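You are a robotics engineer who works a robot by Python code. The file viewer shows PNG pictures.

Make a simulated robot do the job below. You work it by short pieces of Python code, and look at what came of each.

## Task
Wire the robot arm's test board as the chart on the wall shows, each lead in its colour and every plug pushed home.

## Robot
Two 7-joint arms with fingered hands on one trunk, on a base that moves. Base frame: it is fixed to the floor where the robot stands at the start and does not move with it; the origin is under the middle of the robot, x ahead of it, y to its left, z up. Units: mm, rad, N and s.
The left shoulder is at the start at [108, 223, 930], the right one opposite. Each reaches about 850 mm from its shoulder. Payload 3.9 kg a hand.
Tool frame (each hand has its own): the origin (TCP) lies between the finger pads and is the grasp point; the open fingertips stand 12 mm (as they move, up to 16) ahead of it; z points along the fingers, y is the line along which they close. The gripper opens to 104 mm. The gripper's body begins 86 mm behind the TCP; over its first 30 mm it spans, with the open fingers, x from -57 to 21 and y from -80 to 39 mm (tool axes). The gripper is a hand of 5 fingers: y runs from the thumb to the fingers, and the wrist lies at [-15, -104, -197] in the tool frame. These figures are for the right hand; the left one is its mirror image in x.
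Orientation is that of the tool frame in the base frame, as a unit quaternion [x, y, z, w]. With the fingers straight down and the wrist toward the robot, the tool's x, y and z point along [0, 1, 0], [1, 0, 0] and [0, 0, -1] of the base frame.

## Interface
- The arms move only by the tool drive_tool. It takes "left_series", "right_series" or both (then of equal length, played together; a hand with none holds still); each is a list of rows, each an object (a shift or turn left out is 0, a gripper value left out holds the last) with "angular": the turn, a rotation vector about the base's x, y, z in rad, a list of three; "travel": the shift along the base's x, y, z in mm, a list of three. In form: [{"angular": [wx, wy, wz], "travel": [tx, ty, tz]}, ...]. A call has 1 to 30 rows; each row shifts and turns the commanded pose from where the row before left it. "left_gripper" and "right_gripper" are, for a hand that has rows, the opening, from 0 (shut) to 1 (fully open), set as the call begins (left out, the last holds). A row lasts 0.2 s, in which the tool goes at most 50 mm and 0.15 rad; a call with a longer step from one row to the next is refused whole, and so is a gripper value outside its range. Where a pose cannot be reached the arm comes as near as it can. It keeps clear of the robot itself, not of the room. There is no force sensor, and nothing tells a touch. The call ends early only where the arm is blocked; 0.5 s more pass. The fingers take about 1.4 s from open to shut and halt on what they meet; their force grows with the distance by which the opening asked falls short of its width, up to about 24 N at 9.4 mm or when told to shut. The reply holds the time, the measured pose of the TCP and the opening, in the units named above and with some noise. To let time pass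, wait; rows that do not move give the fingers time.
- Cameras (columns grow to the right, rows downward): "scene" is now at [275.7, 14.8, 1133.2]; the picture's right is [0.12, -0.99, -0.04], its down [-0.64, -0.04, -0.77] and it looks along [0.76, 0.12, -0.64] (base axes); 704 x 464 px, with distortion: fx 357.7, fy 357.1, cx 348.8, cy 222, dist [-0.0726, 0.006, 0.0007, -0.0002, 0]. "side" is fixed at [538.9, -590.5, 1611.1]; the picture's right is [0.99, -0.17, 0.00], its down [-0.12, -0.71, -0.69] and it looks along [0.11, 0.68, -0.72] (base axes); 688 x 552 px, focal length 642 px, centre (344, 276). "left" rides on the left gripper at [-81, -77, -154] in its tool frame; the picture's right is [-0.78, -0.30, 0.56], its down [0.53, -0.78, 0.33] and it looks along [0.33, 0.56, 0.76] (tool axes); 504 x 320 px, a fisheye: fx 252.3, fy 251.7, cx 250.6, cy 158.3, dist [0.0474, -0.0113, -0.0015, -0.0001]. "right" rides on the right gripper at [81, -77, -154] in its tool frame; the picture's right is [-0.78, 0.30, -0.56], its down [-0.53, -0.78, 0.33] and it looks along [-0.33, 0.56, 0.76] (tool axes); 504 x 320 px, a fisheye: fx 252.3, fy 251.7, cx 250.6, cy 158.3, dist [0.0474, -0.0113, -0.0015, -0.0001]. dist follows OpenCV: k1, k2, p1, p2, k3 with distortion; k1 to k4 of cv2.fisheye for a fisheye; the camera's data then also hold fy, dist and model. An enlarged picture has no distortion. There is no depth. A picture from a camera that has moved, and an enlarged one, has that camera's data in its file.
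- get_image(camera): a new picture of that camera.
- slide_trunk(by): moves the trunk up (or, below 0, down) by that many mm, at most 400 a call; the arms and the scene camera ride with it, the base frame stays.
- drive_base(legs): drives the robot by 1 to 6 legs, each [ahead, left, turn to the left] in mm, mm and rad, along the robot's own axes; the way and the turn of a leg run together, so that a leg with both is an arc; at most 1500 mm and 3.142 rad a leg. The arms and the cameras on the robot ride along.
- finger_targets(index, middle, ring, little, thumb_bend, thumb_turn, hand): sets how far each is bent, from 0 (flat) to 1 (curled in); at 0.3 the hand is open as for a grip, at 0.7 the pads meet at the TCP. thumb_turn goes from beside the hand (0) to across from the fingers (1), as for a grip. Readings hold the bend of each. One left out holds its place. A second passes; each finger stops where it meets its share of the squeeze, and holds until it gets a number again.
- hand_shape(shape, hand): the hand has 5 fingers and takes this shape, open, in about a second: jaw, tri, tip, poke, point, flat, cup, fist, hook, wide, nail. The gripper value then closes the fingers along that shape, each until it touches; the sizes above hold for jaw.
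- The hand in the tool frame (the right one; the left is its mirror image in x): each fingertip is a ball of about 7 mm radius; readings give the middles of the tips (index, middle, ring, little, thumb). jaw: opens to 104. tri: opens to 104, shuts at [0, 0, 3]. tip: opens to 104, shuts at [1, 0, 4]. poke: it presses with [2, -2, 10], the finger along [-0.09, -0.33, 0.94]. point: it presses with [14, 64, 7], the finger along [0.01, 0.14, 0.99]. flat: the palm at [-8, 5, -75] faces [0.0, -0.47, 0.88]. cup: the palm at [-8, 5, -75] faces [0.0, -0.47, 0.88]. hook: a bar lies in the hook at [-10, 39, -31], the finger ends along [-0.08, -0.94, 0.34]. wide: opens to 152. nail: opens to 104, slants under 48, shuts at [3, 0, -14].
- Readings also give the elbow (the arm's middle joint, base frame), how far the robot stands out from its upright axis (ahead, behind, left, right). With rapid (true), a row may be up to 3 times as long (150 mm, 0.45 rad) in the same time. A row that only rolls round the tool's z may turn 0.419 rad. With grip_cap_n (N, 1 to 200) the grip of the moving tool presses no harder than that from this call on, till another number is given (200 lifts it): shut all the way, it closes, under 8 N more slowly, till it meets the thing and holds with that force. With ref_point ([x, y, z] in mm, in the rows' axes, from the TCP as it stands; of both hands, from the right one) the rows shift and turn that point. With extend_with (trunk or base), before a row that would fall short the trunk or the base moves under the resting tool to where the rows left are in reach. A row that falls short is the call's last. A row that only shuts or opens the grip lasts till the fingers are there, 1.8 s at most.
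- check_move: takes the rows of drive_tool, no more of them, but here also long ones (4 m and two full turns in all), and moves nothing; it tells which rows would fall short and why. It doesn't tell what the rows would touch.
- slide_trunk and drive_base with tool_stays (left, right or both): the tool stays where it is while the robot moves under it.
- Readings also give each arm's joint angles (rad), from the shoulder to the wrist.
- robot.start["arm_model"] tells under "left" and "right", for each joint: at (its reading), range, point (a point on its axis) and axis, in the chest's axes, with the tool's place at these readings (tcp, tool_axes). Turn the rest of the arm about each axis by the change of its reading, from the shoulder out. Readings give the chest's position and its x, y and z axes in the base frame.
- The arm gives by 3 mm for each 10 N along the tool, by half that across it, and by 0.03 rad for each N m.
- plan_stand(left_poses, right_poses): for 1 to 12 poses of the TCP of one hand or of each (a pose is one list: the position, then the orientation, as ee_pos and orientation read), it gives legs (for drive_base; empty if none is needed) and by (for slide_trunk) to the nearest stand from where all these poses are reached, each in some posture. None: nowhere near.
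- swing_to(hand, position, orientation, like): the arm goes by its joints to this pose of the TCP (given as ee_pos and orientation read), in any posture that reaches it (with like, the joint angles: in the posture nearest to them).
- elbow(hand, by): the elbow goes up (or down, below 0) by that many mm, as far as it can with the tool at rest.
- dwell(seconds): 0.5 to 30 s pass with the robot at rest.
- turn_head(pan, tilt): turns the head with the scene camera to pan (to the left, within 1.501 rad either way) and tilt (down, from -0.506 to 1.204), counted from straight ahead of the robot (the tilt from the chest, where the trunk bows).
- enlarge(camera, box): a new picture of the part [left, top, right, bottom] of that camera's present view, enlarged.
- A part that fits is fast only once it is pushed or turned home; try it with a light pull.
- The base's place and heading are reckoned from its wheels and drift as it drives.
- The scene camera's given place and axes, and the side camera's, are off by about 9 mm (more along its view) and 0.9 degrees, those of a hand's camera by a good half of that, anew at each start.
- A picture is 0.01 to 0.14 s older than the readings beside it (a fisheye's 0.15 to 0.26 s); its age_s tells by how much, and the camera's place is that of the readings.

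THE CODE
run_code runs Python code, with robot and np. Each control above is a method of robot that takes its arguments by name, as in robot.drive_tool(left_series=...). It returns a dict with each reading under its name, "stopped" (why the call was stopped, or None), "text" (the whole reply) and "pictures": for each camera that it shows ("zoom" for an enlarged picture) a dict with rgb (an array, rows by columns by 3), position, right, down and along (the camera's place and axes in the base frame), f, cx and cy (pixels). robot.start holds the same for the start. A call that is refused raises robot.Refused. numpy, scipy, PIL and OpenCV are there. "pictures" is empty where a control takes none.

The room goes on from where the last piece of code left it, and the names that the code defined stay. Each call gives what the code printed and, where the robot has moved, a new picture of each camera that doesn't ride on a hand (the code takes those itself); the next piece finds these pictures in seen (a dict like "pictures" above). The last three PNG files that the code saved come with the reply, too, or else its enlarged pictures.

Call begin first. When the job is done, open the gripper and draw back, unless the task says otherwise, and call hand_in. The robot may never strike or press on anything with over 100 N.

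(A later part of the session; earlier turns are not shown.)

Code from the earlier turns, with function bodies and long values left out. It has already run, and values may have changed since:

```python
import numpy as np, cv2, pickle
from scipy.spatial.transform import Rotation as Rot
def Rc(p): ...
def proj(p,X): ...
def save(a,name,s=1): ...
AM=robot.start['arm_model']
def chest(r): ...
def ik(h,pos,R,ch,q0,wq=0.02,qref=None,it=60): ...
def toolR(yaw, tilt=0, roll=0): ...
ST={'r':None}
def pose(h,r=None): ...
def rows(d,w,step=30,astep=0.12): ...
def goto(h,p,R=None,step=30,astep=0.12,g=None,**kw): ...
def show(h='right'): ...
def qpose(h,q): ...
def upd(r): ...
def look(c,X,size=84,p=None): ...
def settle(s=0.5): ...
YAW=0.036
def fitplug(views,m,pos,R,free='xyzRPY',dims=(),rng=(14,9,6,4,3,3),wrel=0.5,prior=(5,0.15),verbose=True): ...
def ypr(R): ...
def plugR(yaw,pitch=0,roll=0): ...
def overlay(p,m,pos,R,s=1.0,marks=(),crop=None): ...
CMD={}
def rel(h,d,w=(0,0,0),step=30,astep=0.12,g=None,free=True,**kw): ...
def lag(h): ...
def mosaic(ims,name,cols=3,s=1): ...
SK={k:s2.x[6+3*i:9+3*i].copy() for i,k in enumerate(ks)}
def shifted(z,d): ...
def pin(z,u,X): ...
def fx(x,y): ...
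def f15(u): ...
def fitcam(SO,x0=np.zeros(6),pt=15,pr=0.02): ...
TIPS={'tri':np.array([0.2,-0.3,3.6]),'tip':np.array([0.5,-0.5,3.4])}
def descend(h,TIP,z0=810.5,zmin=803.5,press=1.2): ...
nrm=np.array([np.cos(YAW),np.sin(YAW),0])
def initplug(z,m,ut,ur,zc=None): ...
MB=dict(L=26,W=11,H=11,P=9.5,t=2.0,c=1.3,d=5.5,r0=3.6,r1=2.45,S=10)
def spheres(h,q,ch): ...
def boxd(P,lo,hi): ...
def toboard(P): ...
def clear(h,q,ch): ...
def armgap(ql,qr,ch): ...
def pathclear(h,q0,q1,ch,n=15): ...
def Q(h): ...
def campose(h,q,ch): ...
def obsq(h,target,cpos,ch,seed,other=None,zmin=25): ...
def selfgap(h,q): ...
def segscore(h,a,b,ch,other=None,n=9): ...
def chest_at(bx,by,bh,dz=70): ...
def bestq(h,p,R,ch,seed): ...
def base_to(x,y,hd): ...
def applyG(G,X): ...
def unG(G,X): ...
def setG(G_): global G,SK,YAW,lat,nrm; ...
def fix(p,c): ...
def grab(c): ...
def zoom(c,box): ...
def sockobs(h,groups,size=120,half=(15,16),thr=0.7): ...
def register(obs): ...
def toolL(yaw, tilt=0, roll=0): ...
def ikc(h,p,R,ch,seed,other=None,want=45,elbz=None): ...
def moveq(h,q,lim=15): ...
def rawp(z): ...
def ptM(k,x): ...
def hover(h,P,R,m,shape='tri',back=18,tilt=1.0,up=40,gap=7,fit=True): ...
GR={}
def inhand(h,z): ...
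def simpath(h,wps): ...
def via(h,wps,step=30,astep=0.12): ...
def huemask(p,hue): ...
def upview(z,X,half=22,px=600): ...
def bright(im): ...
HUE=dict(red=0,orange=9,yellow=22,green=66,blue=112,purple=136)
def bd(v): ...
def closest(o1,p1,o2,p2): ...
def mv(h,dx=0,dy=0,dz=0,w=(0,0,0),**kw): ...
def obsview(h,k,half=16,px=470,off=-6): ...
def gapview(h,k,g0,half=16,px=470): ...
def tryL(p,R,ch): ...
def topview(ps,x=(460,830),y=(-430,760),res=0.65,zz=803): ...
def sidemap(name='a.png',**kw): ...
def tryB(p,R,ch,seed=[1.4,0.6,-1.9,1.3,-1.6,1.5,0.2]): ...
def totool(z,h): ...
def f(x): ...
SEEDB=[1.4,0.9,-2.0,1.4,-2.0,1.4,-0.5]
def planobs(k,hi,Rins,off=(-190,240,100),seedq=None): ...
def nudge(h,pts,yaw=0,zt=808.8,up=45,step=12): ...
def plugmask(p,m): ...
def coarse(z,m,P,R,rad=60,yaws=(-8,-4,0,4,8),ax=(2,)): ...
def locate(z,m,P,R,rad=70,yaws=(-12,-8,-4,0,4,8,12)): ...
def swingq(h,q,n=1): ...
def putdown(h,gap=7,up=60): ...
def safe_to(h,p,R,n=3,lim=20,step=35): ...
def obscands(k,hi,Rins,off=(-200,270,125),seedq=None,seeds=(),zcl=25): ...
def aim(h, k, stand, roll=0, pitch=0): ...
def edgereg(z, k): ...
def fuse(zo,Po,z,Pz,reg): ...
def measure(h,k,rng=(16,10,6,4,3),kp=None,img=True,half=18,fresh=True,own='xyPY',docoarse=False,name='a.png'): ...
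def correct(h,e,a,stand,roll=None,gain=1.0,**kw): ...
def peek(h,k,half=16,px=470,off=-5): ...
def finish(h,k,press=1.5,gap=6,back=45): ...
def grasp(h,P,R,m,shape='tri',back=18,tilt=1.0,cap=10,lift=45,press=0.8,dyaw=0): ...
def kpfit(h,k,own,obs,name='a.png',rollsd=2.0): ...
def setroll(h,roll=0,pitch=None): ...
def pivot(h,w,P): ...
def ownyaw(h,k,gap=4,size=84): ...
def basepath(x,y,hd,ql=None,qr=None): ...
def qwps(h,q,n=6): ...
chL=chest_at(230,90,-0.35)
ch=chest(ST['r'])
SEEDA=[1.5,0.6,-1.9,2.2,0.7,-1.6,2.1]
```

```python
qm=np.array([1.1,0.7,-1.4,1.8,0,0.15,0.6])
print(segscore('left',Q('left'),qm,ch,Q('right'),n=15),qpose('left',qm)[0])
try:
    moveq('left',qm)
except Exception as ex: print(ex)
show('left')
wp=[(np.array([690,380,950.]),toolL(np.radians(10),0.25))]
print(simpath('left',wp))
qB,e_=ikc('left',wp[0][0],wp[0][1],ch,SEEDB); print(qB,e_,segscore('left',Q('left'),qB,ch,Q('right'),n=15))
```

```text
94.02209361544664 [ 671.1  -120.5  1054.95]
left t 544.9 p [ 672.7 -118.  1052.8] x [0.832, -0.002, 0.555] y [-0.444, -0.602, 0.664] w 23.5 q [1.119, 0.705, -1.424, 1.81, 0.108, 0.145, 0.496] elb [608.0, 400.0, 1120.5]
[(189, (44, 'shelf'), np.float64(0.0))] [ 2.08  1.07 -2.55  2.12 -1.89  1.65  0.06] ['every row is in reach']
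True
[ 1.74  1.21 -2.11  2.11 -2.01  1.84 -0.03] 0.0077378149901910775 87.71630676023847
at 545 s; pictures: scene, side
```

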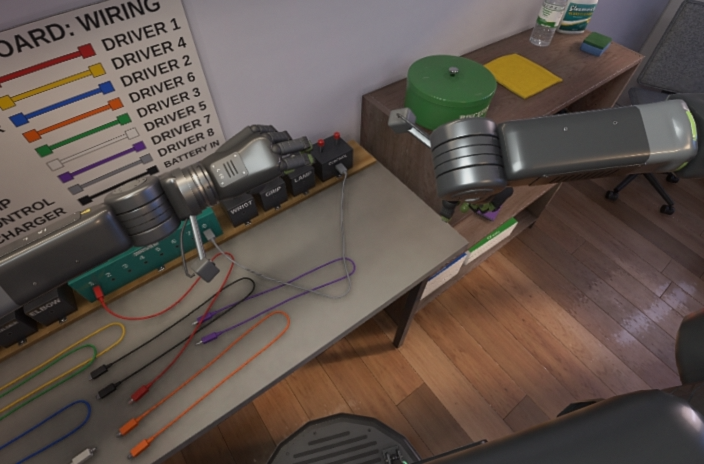

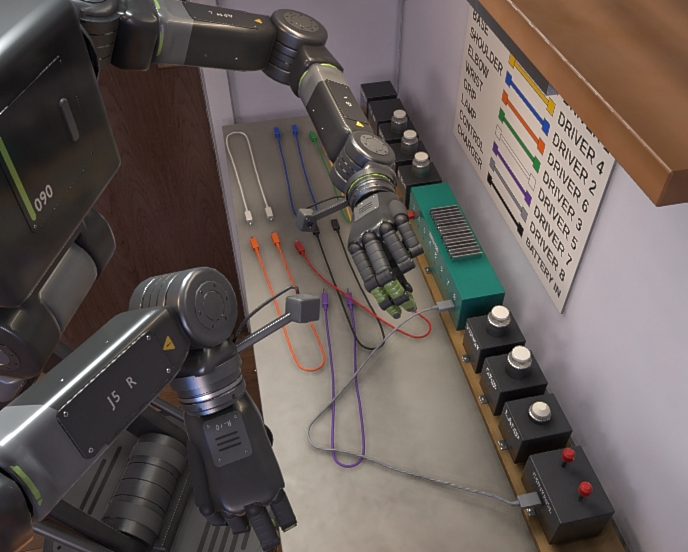

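```python
def qgo(h,q,n=4,lim=15):
    ch=chest(ST['r']); o=Q('right' if h=='left' else 'left'); sc_=segscore(h,Q(h),np.array(q),ch,o,n=15)
    if sc_<lim: raise RuntimeError(('tight',sc_))
    wps=qwps(h,q,2*n)
    for i in range(n):
        w=wps[2*i:2*i+2]
        rs=[]; p0,R0=CMD[h]
        for p,R in w: rs+=rows(p-p0,Rot.from_matrix(R@R0.T).as_rotvec(),80,0.3); p0,R0=p,R
        t=[l for l in robot.check_move(**{h+'_series':rs})['text'].split('\n') if 'fingertips' not in l]
        if t!=['every row is in reach']: raise RuntimeError(t)
        via(h,w,step=40,astep=0.14); c=clear(h,Q(h),chest(ST['r'])); print('  ',Q(h),round(c[0]),c[1])
        if c[0]<lim-10: raise RuntimeError('close')
qgo('left',qB,4); show('left')
o=sockobs('left',[['D2','D3'],['D4','D5'],['EL'],['SH'],['BASE']])
```

```text
[ 1.29  0.83 -1.62  1.89 -0.39  0.56  0.34] 170 shelf
   [ 1.51  0.95 -1.87  1.97 -0.9   0.95  0.2 ] 128 shelf
   [ 1.7   1.05 -2.1   2.03 -1.45  1.33  0.1 ] 87 table
   [ 1.83  1.18 -2.24  2.11 -2.    1.77  0.  ] 98 boxes
left t 553.4 p [691.5 383.5 948.3] x [-0.954, -0.167, -0.247] y [-0.173, 0.985, 0.0] w 23.5 q [1.829, 1.18, -2.244, 2.11, -1.997, 1.775, 0.002] elb [551.0, 527.7, 1262.9]
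   EL 0.39 [ 6.5 10.8]   SH 0.36 [  6.6 -10.8]   BASE 0.29 [4.3 5.7]
at 554 s; pictures: scene, side, 1182_zoom.png, 1183_zoom.png, 1184_zoom.png
```

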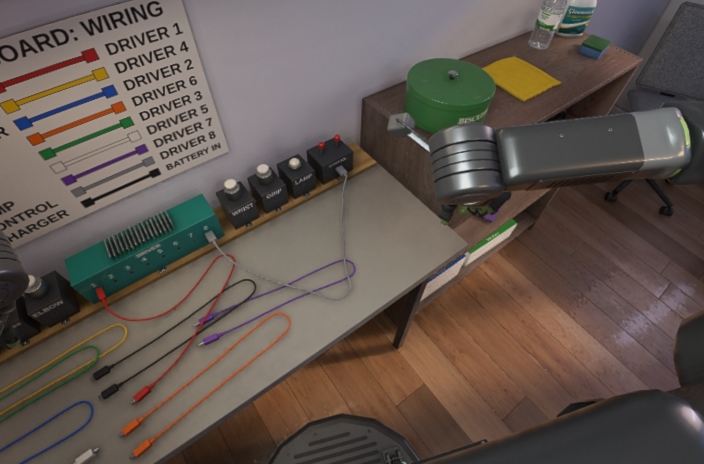

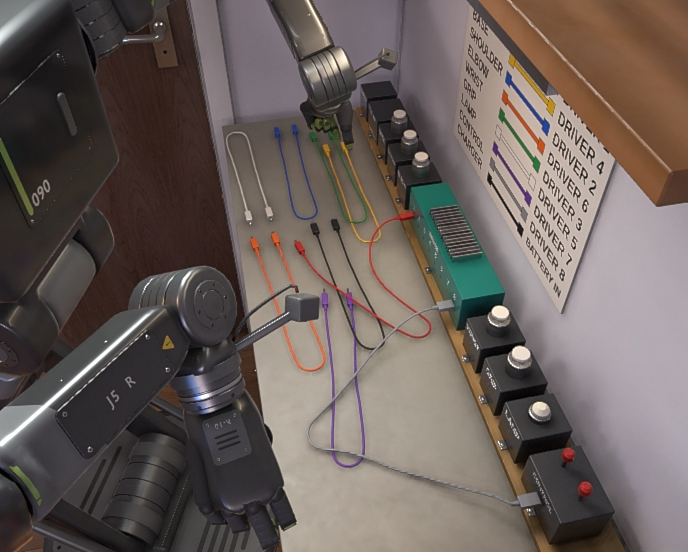

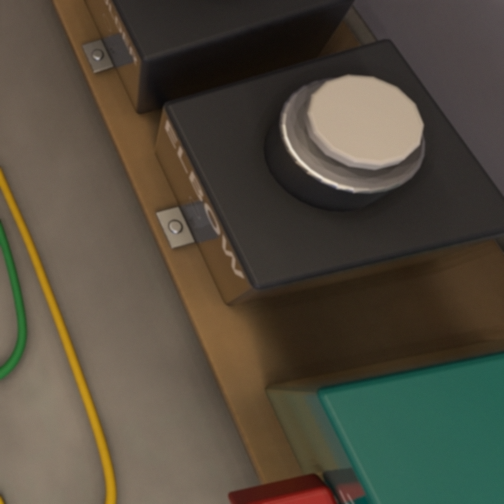

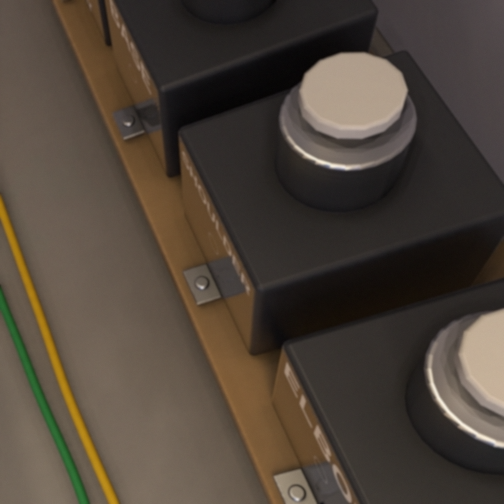

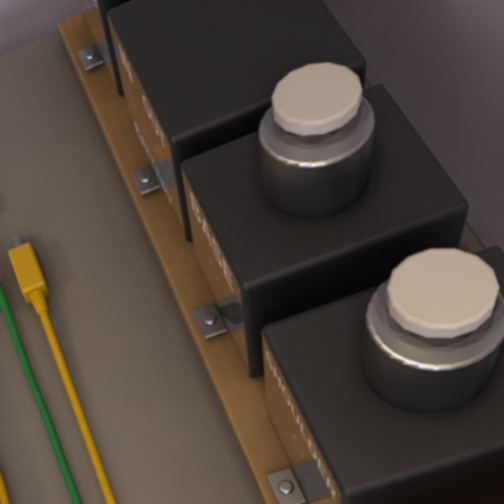

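```python
SEEDO=[0.74,-0.15,-1.44,1.32,-0.26,-0.73,1.17]
C_=obscands('D3','left',toolL(YAW,0.02),off=(-220,260,125),seeds=[SEEDO,[0.86,0.2,-1.27,1.6,0.45,-0.33,-0.15]])
for c_ in C_: print(segscore('right',Q('right'),c_[1],chest(ST['r']),Q('left'),n=15))
```

```text
[ 1.18  0.71 -1.58  2.17  1.13 -0.98  2.13] 7.3 cam [-251. -259.  272.] [-37. -23.] gap 178.0 tcp [518.   1. 943.] rot 1.12
  [ 0.7   0.34 -1.52  2.   -0.32 -0.94 -0.46] 8.8 cam [-356. -190.   62.] [ -3. -10.] gap 68.0 tcp [632.  51. 927.] rot 3.03
  [ 0.65  0.31 -0.88  1.4   1.48 -0.54 -0.88] 0.1 cam [-235. -263.  130.] [-21. -12.] gap 70.0 tcp [737. -18. 896.] rot 2.23
  ins q [ 1.49  0.51 -2.09  1.4  -1.74  1.62 -0.23] 0.0
105.22095830978219
73.31496019558904
44.90381995813006
at 554 s; pictures: none, as the robot has not moved
```

```python
qo=C_[2][1]; qa=Q('right')*0.25+qo*0.75
qgo('right',qa,3); 
o=sockobs('right',[['D2','D3'],['D4','D5'],['D6','D7'],['EL'],['SH'],['WR']])
qgo('right',qo,1)
o+=sockobs('right',[['D2','D3'],['D4','D5'],['D6','D7'],['EL'],['SH']])
register(o)
save(grab('right')['rgb'],'a.png',2)
```

```text
[ 1.55  0.8  -1.79  2.09  1.12 -1.38  1.66] 123 table
   [ 1.45  0.67 -1.72  1.88  1.34 -0.95  0.86] 105 table
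   [ 1.25  0.55 -1.6   1.65  1.57 -0.54  0.03] 96 table
   D2 0.83 [4.5 0.9]   D3 0.89 [4.3 0.8]   D4 0.89 [4.1 0.8]   D5 0.88 [3.9 0.8]   D6 0.88 [3.5 0.8]   D7 0.78 [3.3 0.8]   EL 0.78 [5.8 0.7]   SH 0.8 [6.6 0.7]   WR 0.16 [2.2 1.7]
   [ 0.87  0.43 -1.27  1.41  1.79 -0.28 -0.91] 37 boxes
   D2 0.8 [4.4 0.7]   D3 0.83 [4.1 0.7]   D4 0.86 [3.7 0.6]   D5 0.86 [3.5 0.5]   D6 0.85 [3.1 0.4]   D7 0.9 [2.8 0.3]   EL 0.82 [5.9 1.2]   SH 0.58 [6.9 1.4]
G [-0.55 -2.92] -0.0056 res [0.59 0.37 0.16 0.14 0.45 0.81 1.17 1.45 0.58 0.38 0.16 0.23 0.62 1.03 1.46]
at 563 s; pictures: scene, side, a.png
```

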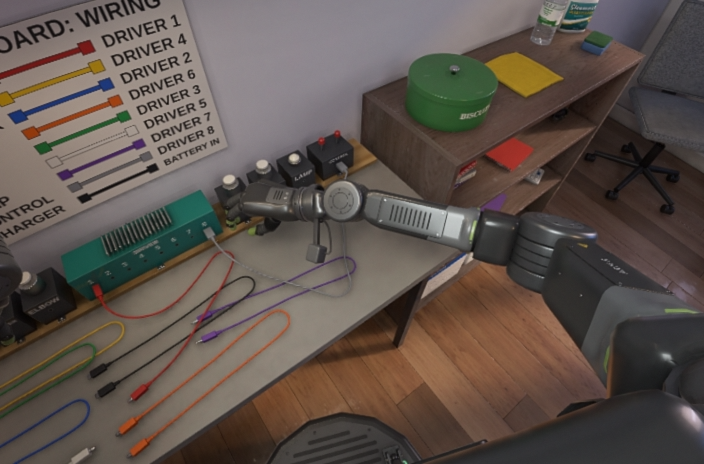

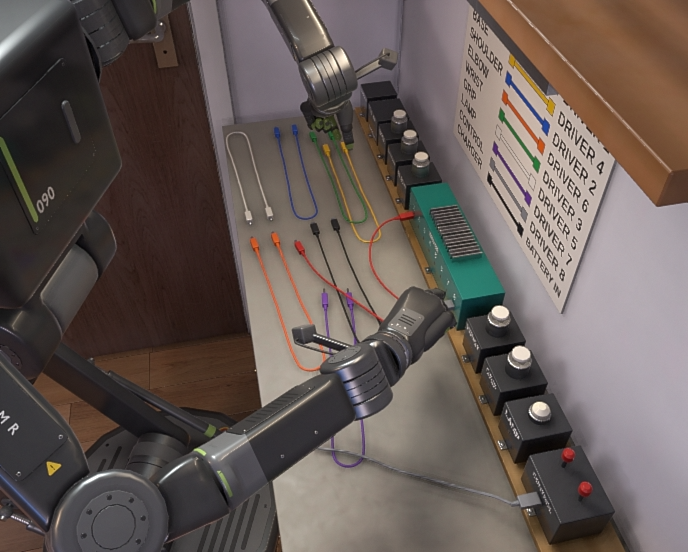

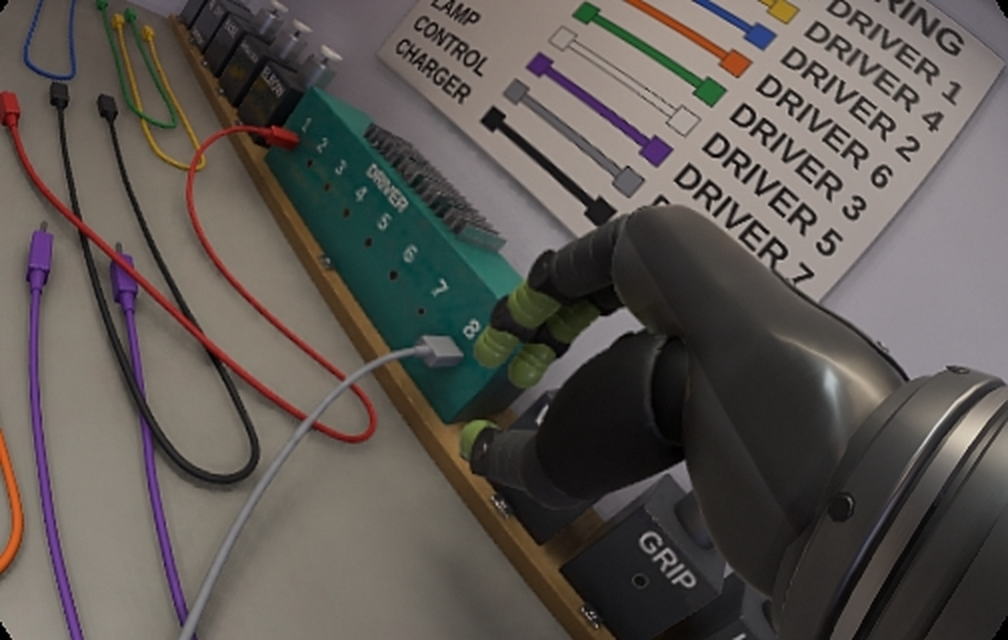

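```python
def tipsof(h,shape='tri'): return TIPS[shape]*([1,1,1] if h=='right' else [-1,1,1])
def toolH(h,*a): return (toolR if h=='right' else toolL)(*a)
def approach(h,m,xy,hd,dyaw=0,zhi=930,back=18,name='a.png',up=40,pre=()):
    P0=np.array([xy[0],xy[1],799+m['H']/2]); R0=plugR(np.radians(hd)); Rg=toolH(h,np.radians(hd+dyaw),np.radians(1)); gp=P0+R0@[-back,0,0]
    p1=np.r_[gp[:2],zhi]; p2=np.r_[gp[:2],808+up]-Rg@tipsof(h); wps=list(pre)+[(p1,Rg),(p2,Rg)]
    if not simpath(h,wps): raise RuntimeError('path')
    rel(h,[0,0,0],g=(m['W']+7)/104); via(h,wps,step=35,astep=0.14); settle(); z=look(h,P0+R0@[-12,0,0],84)
    P1,R1=locate(z,m,P0,R0); zz=look(h,P0+R0@[-20,0,0],170)
    mosaic([overlay(dict(z,rgb=bright(z['rgb'])),m,P1,R1),bright(zz['rgb'])],name); print(Q(h),clear(h,Q(h),chest(ST['r']))); return P1,R1
MG=dict(MB,hue=HUE['green']); h='left'
print(ST['r']['left_fingertips'])
P1,R1=approach(h,MG,(697,638),93)
```

```text
[[-8.2, 18.3, 4.9], [9.0, 18.1, 3.8], [25.0, -6.2, -54.4], [37.0, -7.9, -61.7], [-0.3, -18.5, 3.1]]
[(317, (17, 'left'), np.float64(0.0)), (465, (17, 'left'), np.float64(0.0))] [ 1.4   1.18 -2.17  0.72 -1.12  1.67 -0.16] ['every row is in reach']
fit n 71 inl 0.82 pos [701.2  624.22 804.5 ] ypr [94.39 -0.    0.  ] {}
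[ 1.36  1.19 -2.08  0.74 -1.17  1.68 -0.14] (np.float64(17.220930324648634), 'left')
at 568 s; pictures: scene, side, a.png
```

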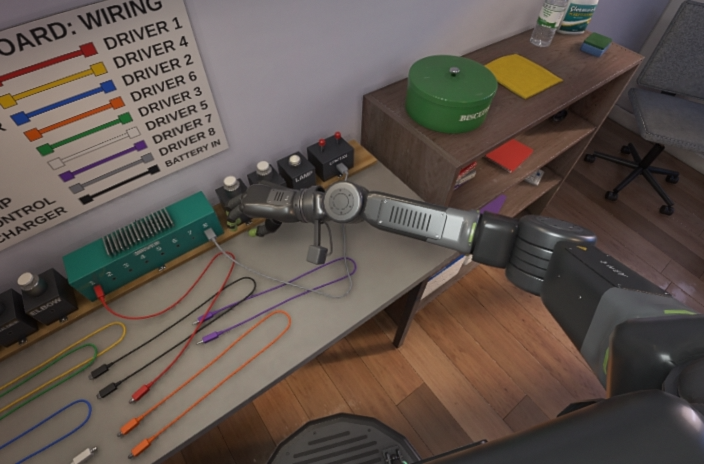

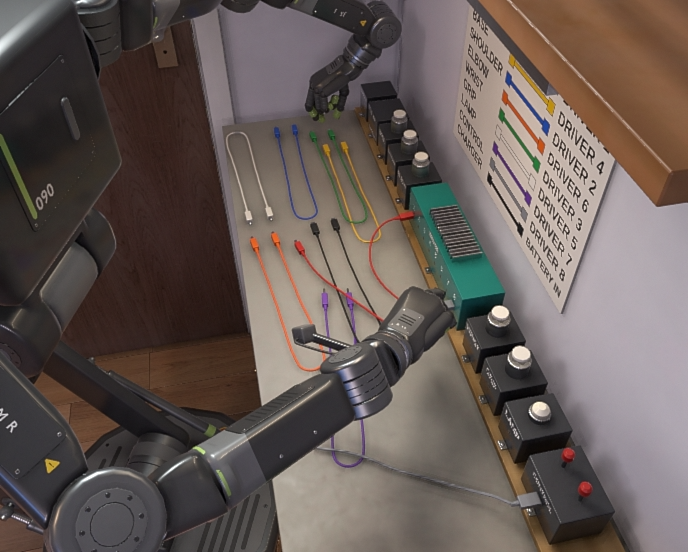

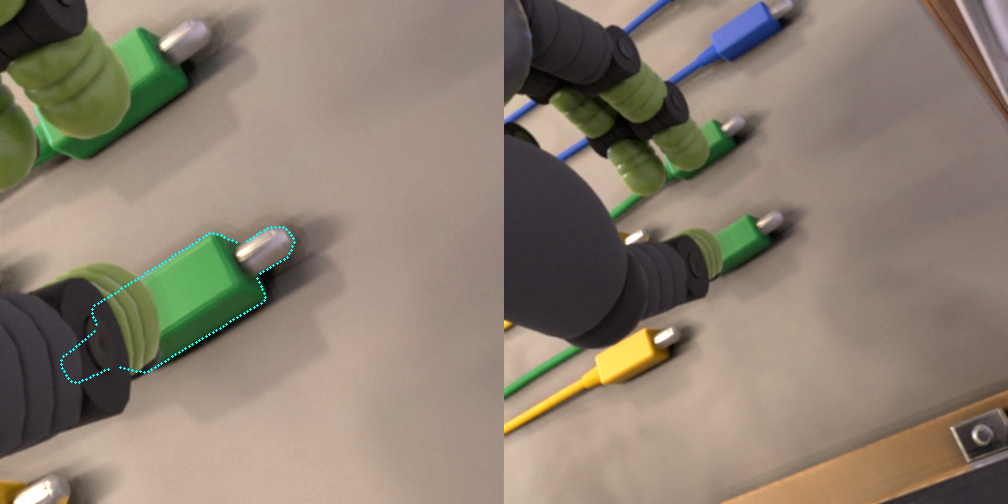

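```python
ims=grasp('left',P1,R1,MG,back=18,tilt=1,cap=10); mosaic(ims,'a.png'); print(GR['left']['p'],Q('left'))
```

```text
descend [(809.0, -1.0), (807.5, 0.3), (806.0, 1.7), (804.5, 4.2)] contact 808.2
fit n 72 inl 0.9 pos [706.55 625.51 804.5 ] ypr [88.61 -0.    0.  ] {}
width 3.9
[ 19.35  26.88 195.08] [ 1.43  1.19 -2.16  0.78 -1.13  1.68 -0.08]
at 577 s; pictures: scene, side, a.png
```

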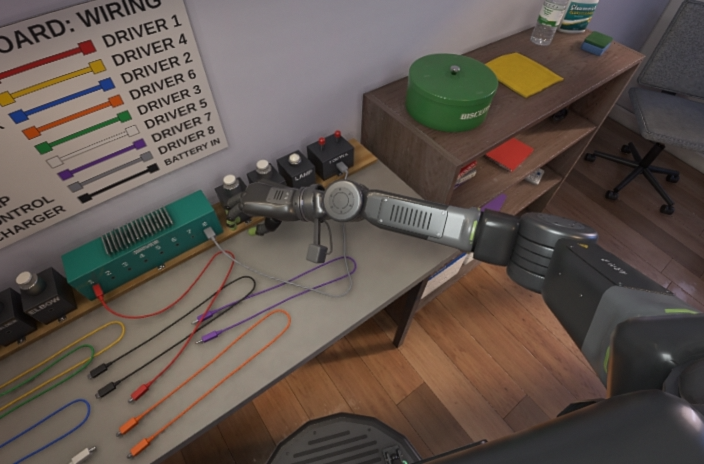

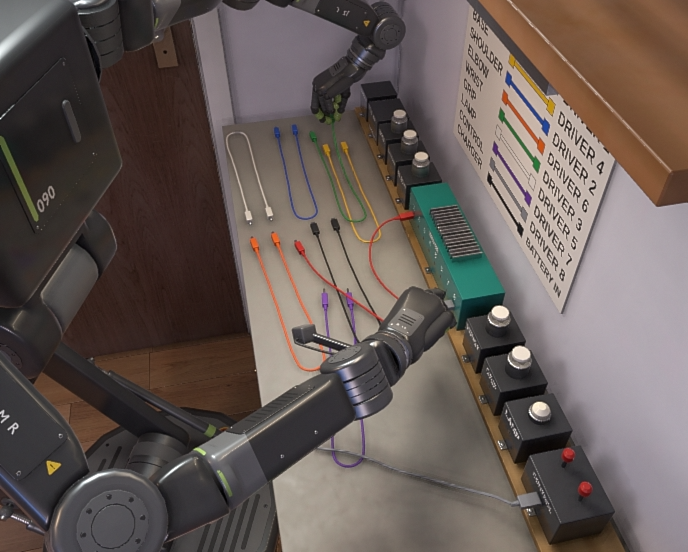

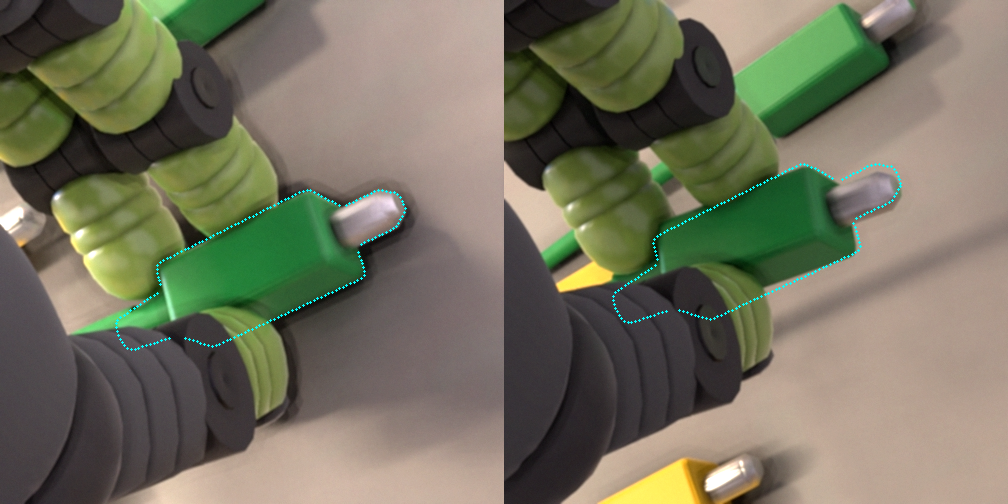

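```python
def refit(h,free='xyzRPY',prior=(2,0.15)):
    settle(); z=look(h,CMD[h][0]+CMD[h][1]@np.array([(8 if h=='right' else -8),0,6]),84); P,R=inhand(h,z); m=GR[h]['m']
    P2,R2,_=fitplug([z],m,P,R,free=free,rng=(12,8,5,3,3),prior=prior); GR[h].update(p=Rc(z).T@(P2-z['position']),R=Rc(z).T@R2); print(GR[h]['p'])
    return overlay(dict(z,rgb=bright(z['rgb'])),m,P2,R2,1.25)
im=refit(h,'xyY')
p,R=aim(h,'D3',16); print(p,ypr(R@np.diag([-1,1,-1])))
wps=[(np.array([690,580,950.]),toolL(np.radians(85),0.05)),(np.array([680,400,985.]),toolL(np.radians(50),0.1)),(np.array([690,230,930.]),toolL(np.radians(15),0.05)),(p-nrm*25+[0,0,25],R),(p,R)]
ok=simpath(h,wps)
if ok:
    via(h,wps[:4],step=35); via(h,wps[4:],step=12)
    e,a=measure(h,'D3',docoarse=True)
```

```text
fit n 59 inl 0.97 pos [706.32 625.36 847.19] ypr [83.69  0.02  0.2 ] {}
[ 19.23  27.4  194.94]
[755.61 205.03 853.21] [12.36  1.24 -0.1 ]
[(474, (31, 'back'), np.float64(0.0)), (328, (55, 'back'), np.float64(0.0)), (155, (83, 'shelf'), np.float64(0.0)), (99, (54, 'back'), np.float64(0.0)), (87, (29, 'back'), np.float64(0.0))] [ 1.53  0.52 -2.08  1.37 -1.62  1.67 -0.13] ['every row is in reach']
sock 0.68 tip [-13.32  -0.28   1.38] ypr [-0.7  1.5 -0.1] own shift [-0.   2.2  0.9] edge (1.9, 26, 42) w 3.3 lag [-0.7 -1.9 -0.1] depth 195.9
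at 583 s; pictures: scene, side, a.png
```

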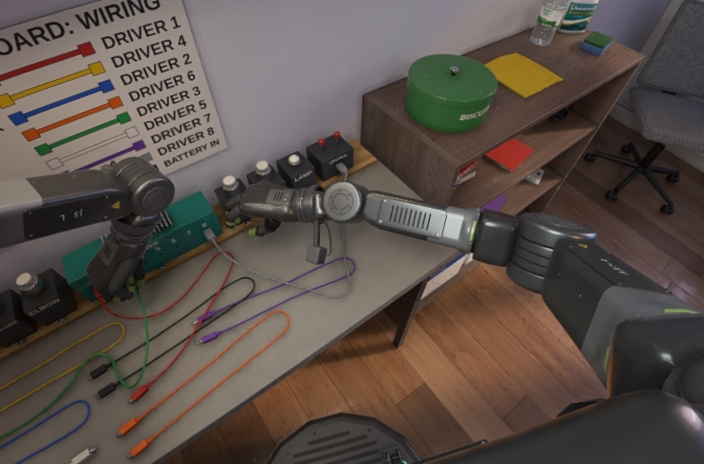

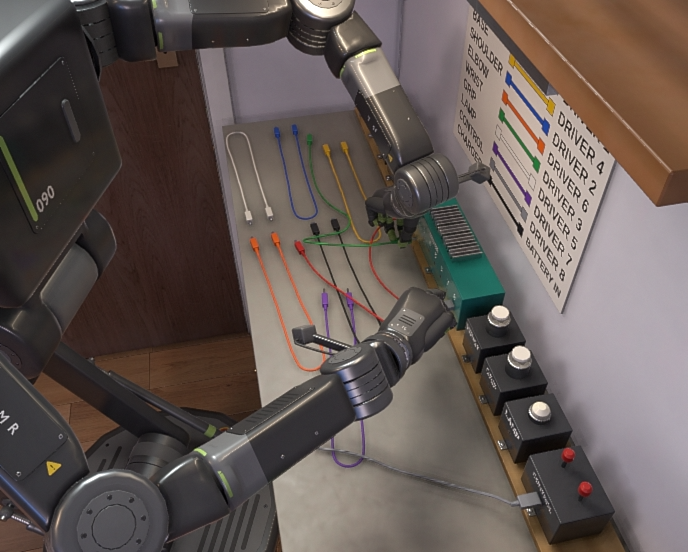

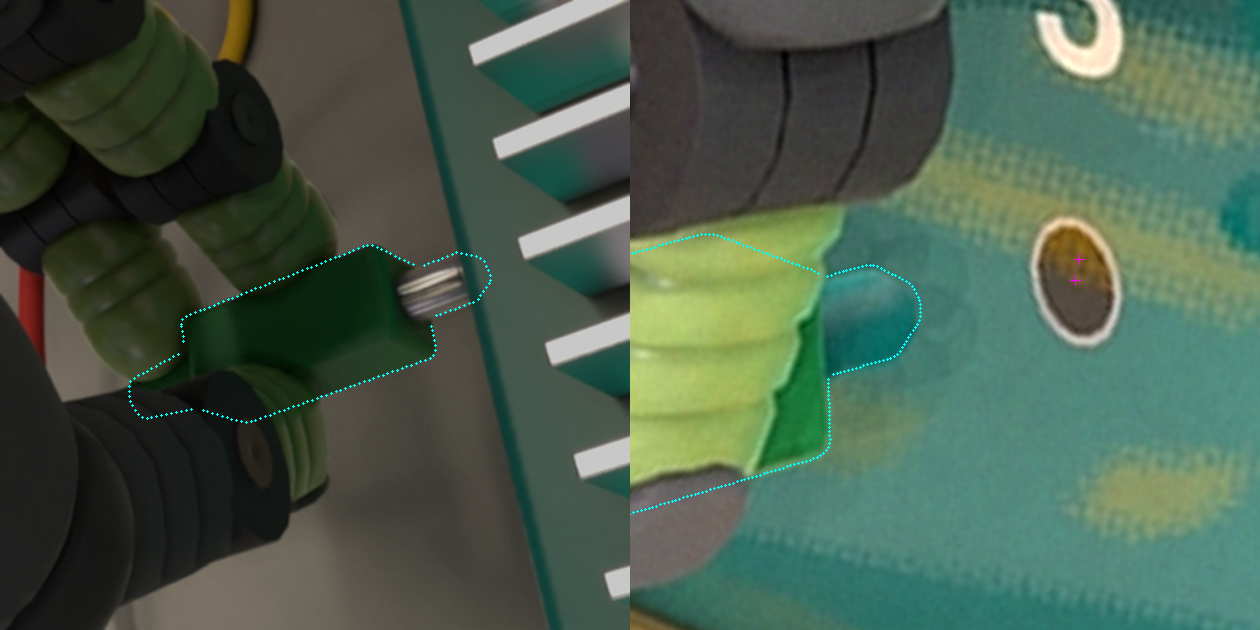

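```python
def camgap(h,rem):
    p,R=CMD[h]; c=p+R@np.array([86 if h=='right' else -86,-86,-166]); return 108-(bd(c-SK['D8'])[0]+24+rem)
print('cam gap at flush',camgap(h,-e[0]+9.5))
p,R=CMD[h]; c=p+R@np.array([-86,-86,-166.])
zs_=look('side',c,115); v=upview(zs_,c,45,600); im=overlay(v,None,0,0,marks=[c]); 
u=proj(v,c); cv2.circle(im,tuple(u.round().astype(int)),int(24*600/90),(0,255,255),1)
zo=look('right',c,120); v2=upview(zo,c,45,600); im2=overlay(v2,None,0,0,marks=[c]); u=proj(v2,c); cv2.circle(im2,tuple(u.round().astype(int)),int(24*600/90),(0,255,255),1)
mosaic([bright(im),bright(im2)],'a.png')
```

```text
cam gap at flush 9.846974906774122
at 583 s; pictures: a.png
```

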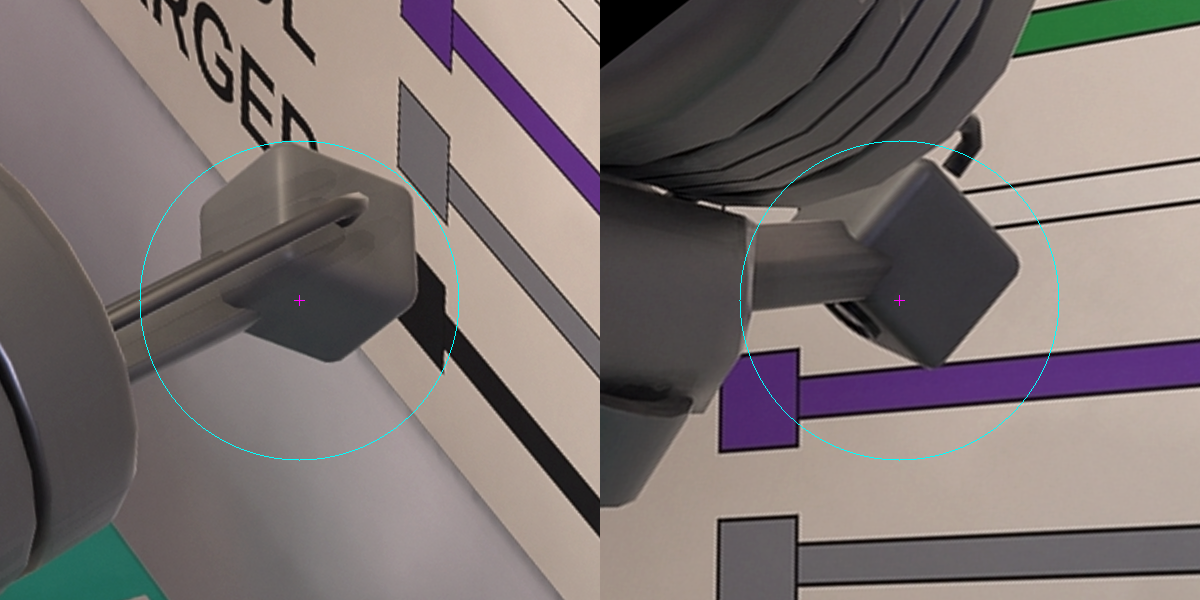

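```python
correct(h,e,a*[0,0,0],3.0); e,a=measure(h,'D3')
```

```text
sock 0.43 tip [-2.48  0.46 -0.5 ] ypr [-0.4  1.4 -0.1] own shift [-0.   2.9  1.1] edge (1.4, 26, 42) w 3.3 lag [-0.4 -0.2 -0.6] depth 195.1
at 585 s; pictures: scene, side, a.png
```

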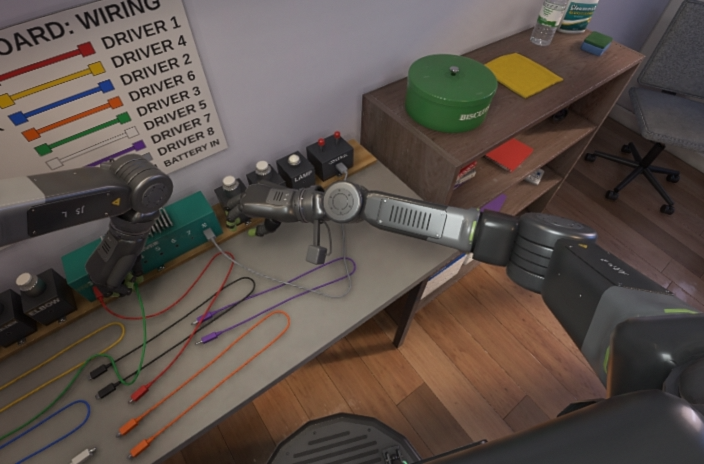

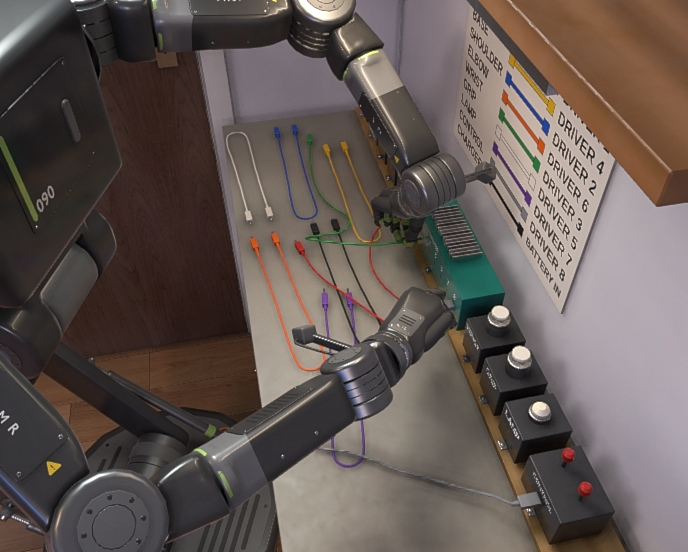

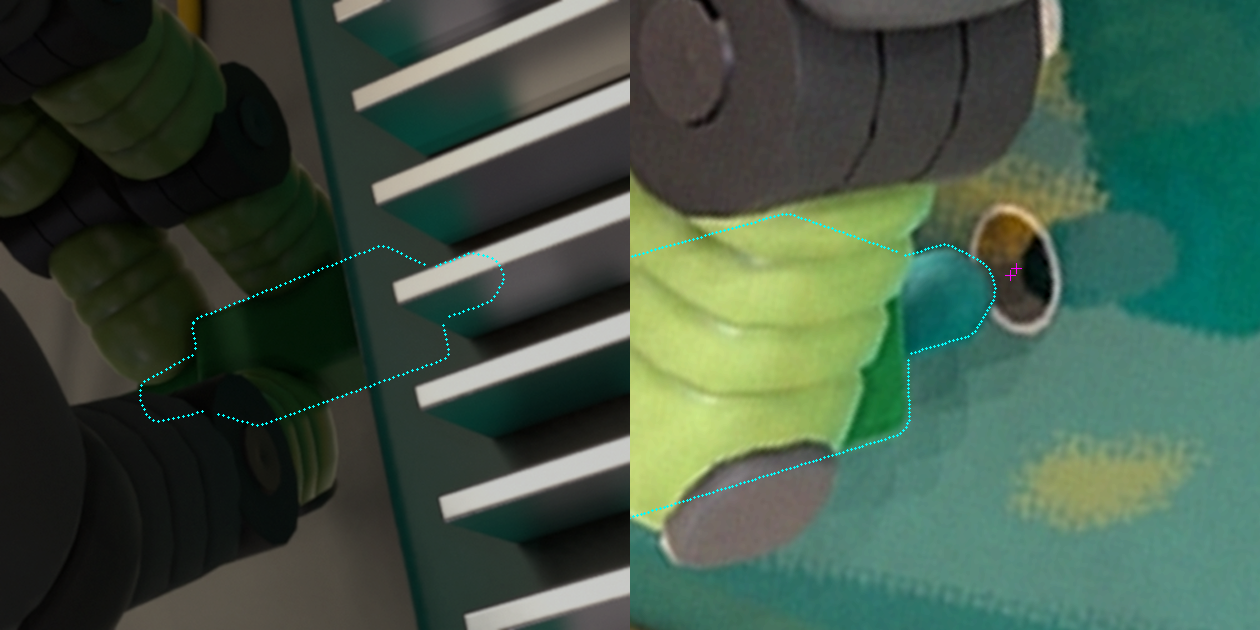

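```python
mv(h,1.2,-0.55,0.5); ims=[peek(h,'D3')]
mv(h,2.5); ims.append(peek(h,'D3'))
mv(h,2.5); ims.append(peek(h,'D3'))
mosaic(ims,'a.png')
```

```text
lag [-0.2 -0.3  1.1] w 3.3
  lag [-1.2 -0.  -0.8] w 3.3
  lag [-2.7  1.2  0.6] w 3.3
at 587 s; pictures: scene, side, a.png
```

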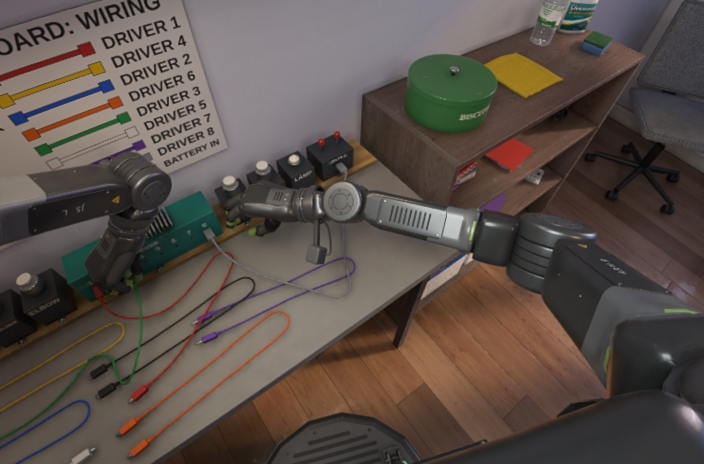

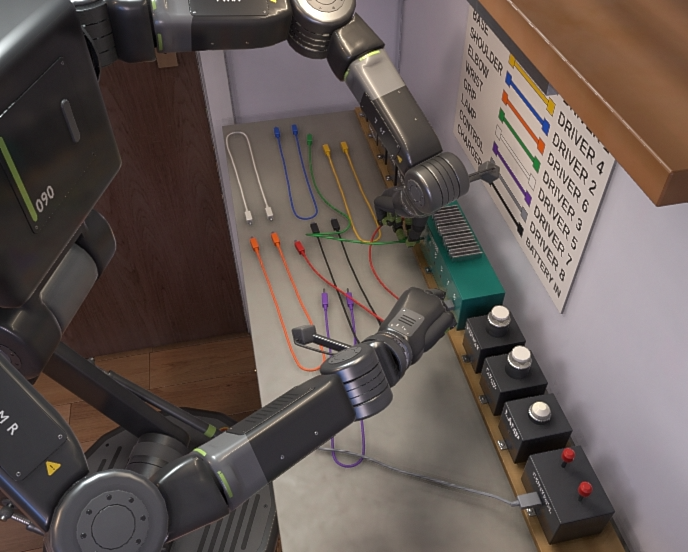

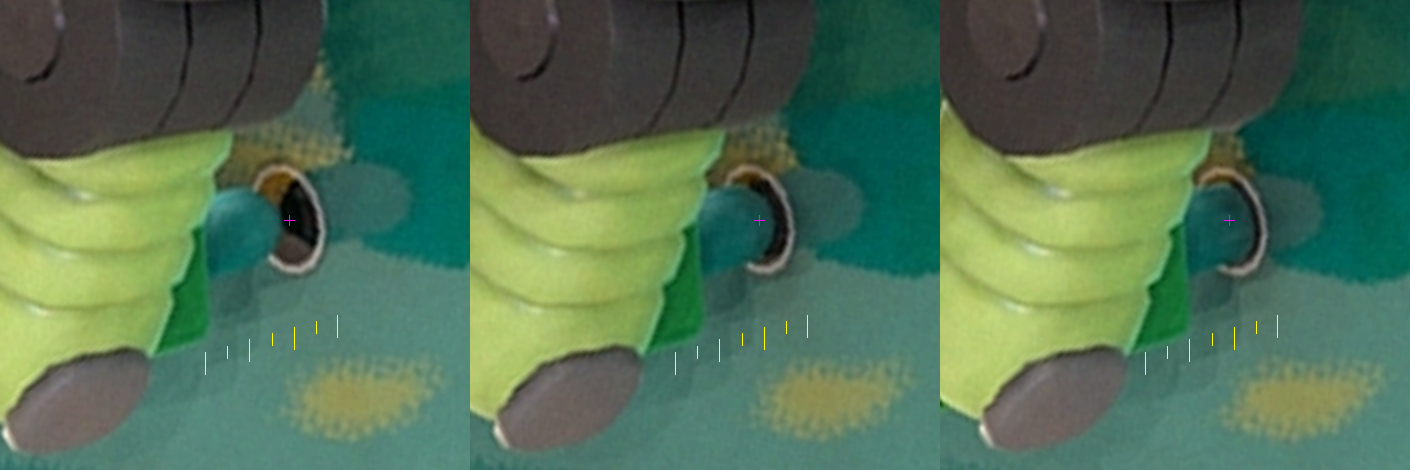

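```python
mv(h,2.0); ims=[peek(h,'D3')]
mv(h,3,g=0.0,grip_cap_n=17); ims.append(peek(h,'D3'))
mv(h,2.5); ims.append(peek(h,'D3'))
z=look(h,CMD[h][0]+nrm*10+[0,0,-6],84); ims.append(bright(z['rgb']))
mosaic(ims,'a.png',cols=4)
```

```text
lag [-2.5  0.5  0. ] w 3.3
  lag [-2.6  1.5 -0.6] w 2.4
  lag [-4.9  1.2 -1.3] w 2.5
at 591 s; pictures: scene, side, a.png
```

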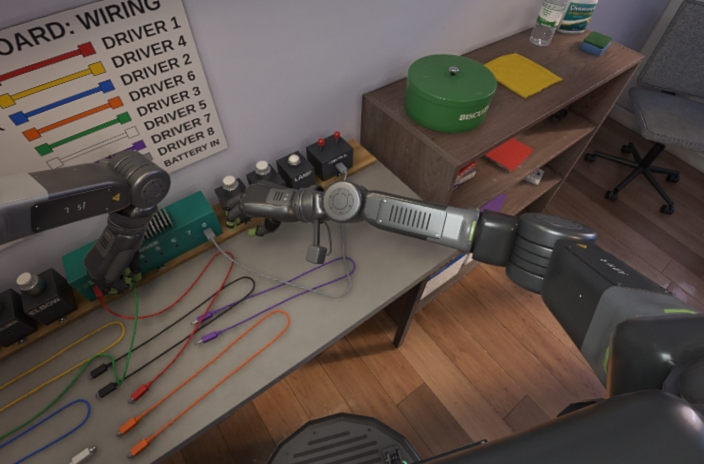

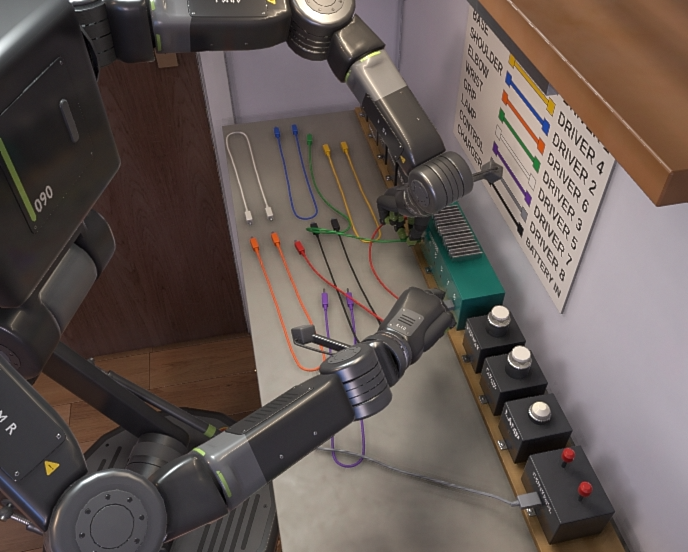

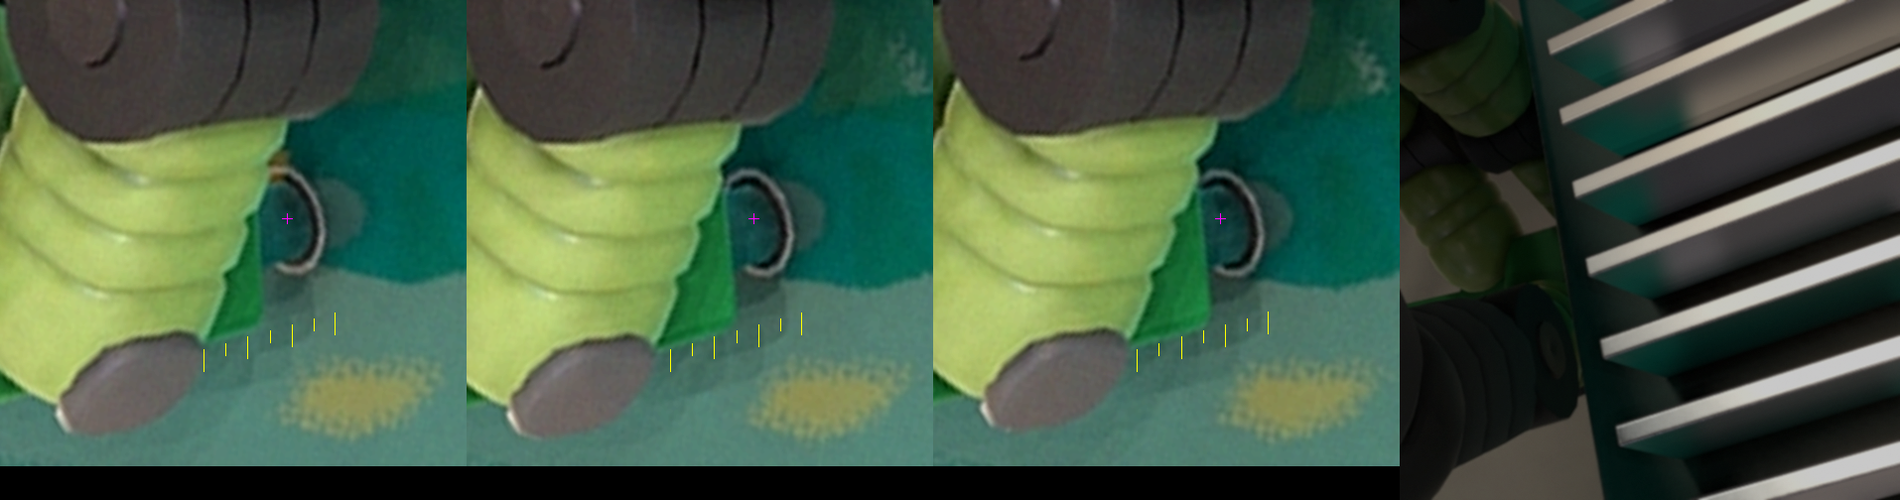

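```python
def rlag(h): return np.degrees(bd(Rot.from_matrix(pose(h)[1]@CMD[h][1].T).as_rotvec())).round(1)
print(rlag(h))
mv(h,2.0,-0.3,0.3); ims=[peek(h,'D3')]; print(rlag(h))
zs_=look('side',SK['D3'],115); ims.append(bright(upview(zs_,SK['D3']-nrm*12+[0,0,10],40,470)['rgb']))
zo=look('right',SK['D3']+[0,0,20],110); ims.append(bright(upview(zo,SK['D3']-nrm*12+[0,0,15],45,470)['rgb']))
mosaic(ims,'a.png',cols=4)
```

```text
[0.3 0.2 0. ]
  lag [-5.3  1.9  0.2] w 2.5
[0.1 0.4 0.1]
at 592 s; pictures: scene, side, a.png
```

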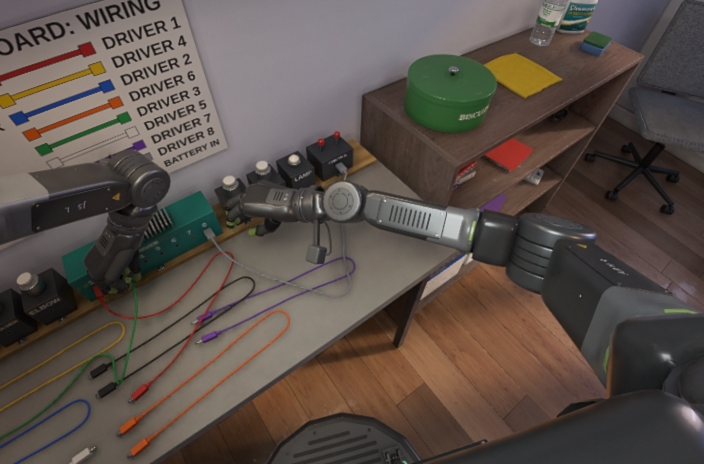

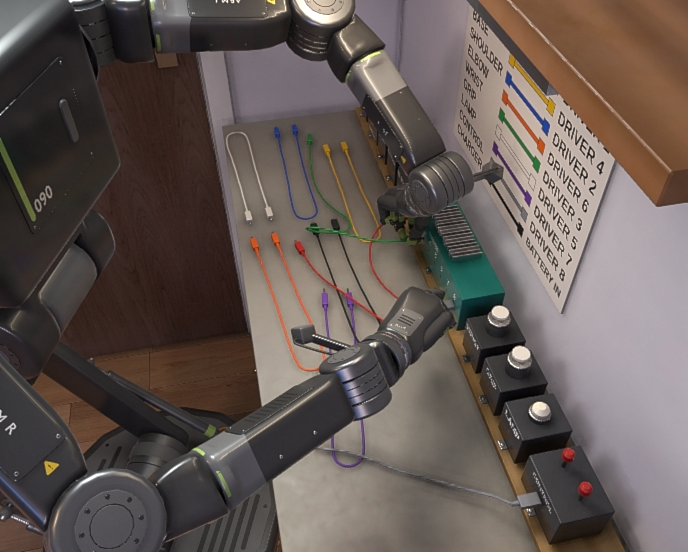

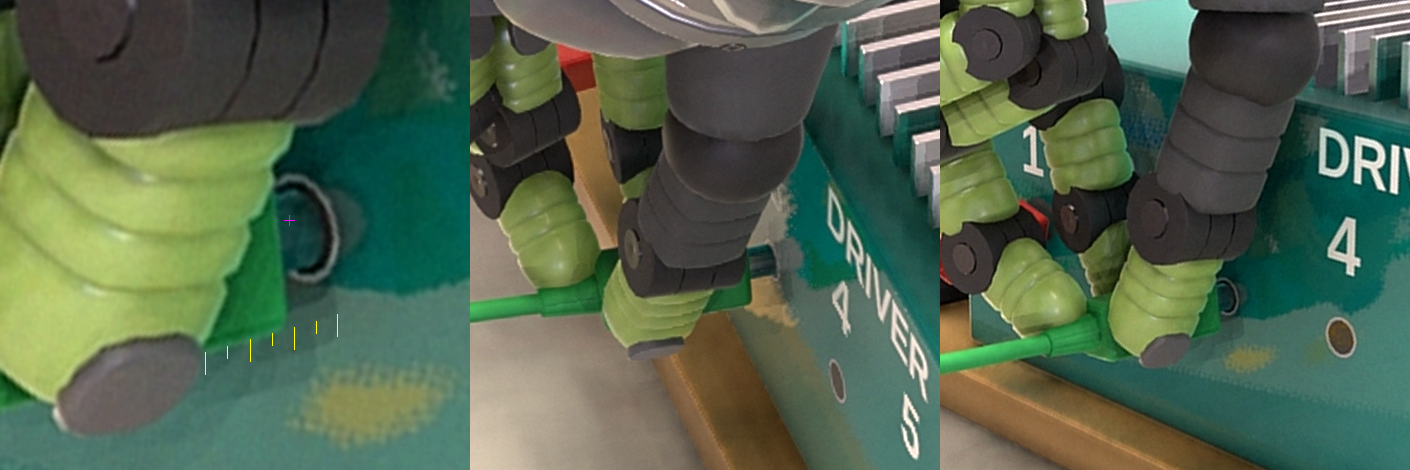

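```python
def unload(h):
    settle(); l=bd(lag(h))
    if l[0]<-1.5: mv(h,l[0]*1.1)
def letgo(h,gap=7,up=48,back=18):
    m=GR[h]['m']; rel(h,[0,0,0],g=(m['W']+gap)/104,grip_cap_n=6); settle(); u=-CMD[h][1][:,2]
    rel(h,u*16-nrm*2,step=6,free=False); rel(h,[0,0,up-16]-nrm*back,step=16)
def regrip1(h,k,gap=5,tilt=4,back=17,roll=0,open_=7,name='a.png'):
    m=GR[h]['m']; upd(robot.hand_shape(shape='tip',hand=h)); rel(h,[0,0,0],g=(m['W']+open_)/104); settle()
    Rg=toolH(h,YAW,np.radians(tilt),np.radians(roll)); gp=SK[k]-nrm*(gap+back+14)+[0,0,32]
    goto(h,gp-Rg@tipsof(h,'tip'),Rg,step=14); settle()
    z=look(h,SK[k]-nrm*15,84); er=edgereg(z,k); ex=er[0] if er and abs(er[0])<5 else 0; z2=shifted(z,nrm*ex)
    P,R=SK[k]-nrm*gap,plugR(YAW)
    if m.get('hue') is not None or m.get('tone')=='white': P,R=coarse(z2,m,P,R,rad=45,yaws=(-4,0,4))
    P,R,_=fitplug([z2],m,P,R,free='xyY',rng=(9,6,4,3),verbose=False); print('plug',bd(P-SK[k]).round(1),'yaw',round(ypr(R)[0]-np.degrees(YAW),1),'edge',er)
    GR['rg']=(P-nrm*ex-lag(h)*0.5,R,Rg)
    mosaic([overlay(dict(z2,rgb=bright(z['rgb'])),m,P,R),peek(h,k,half=25,off=-10)],name)
unload(h); letgo(h); regrip1(h,'D3')
```

```text
plug [-9.  -2.2  0. ] yaw -3.3 edge (2.24, 30, 42)
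  lag [ 1.   1.4 -1. ] w 17.5
at 602 s; pictures: scene, side, a.png
```

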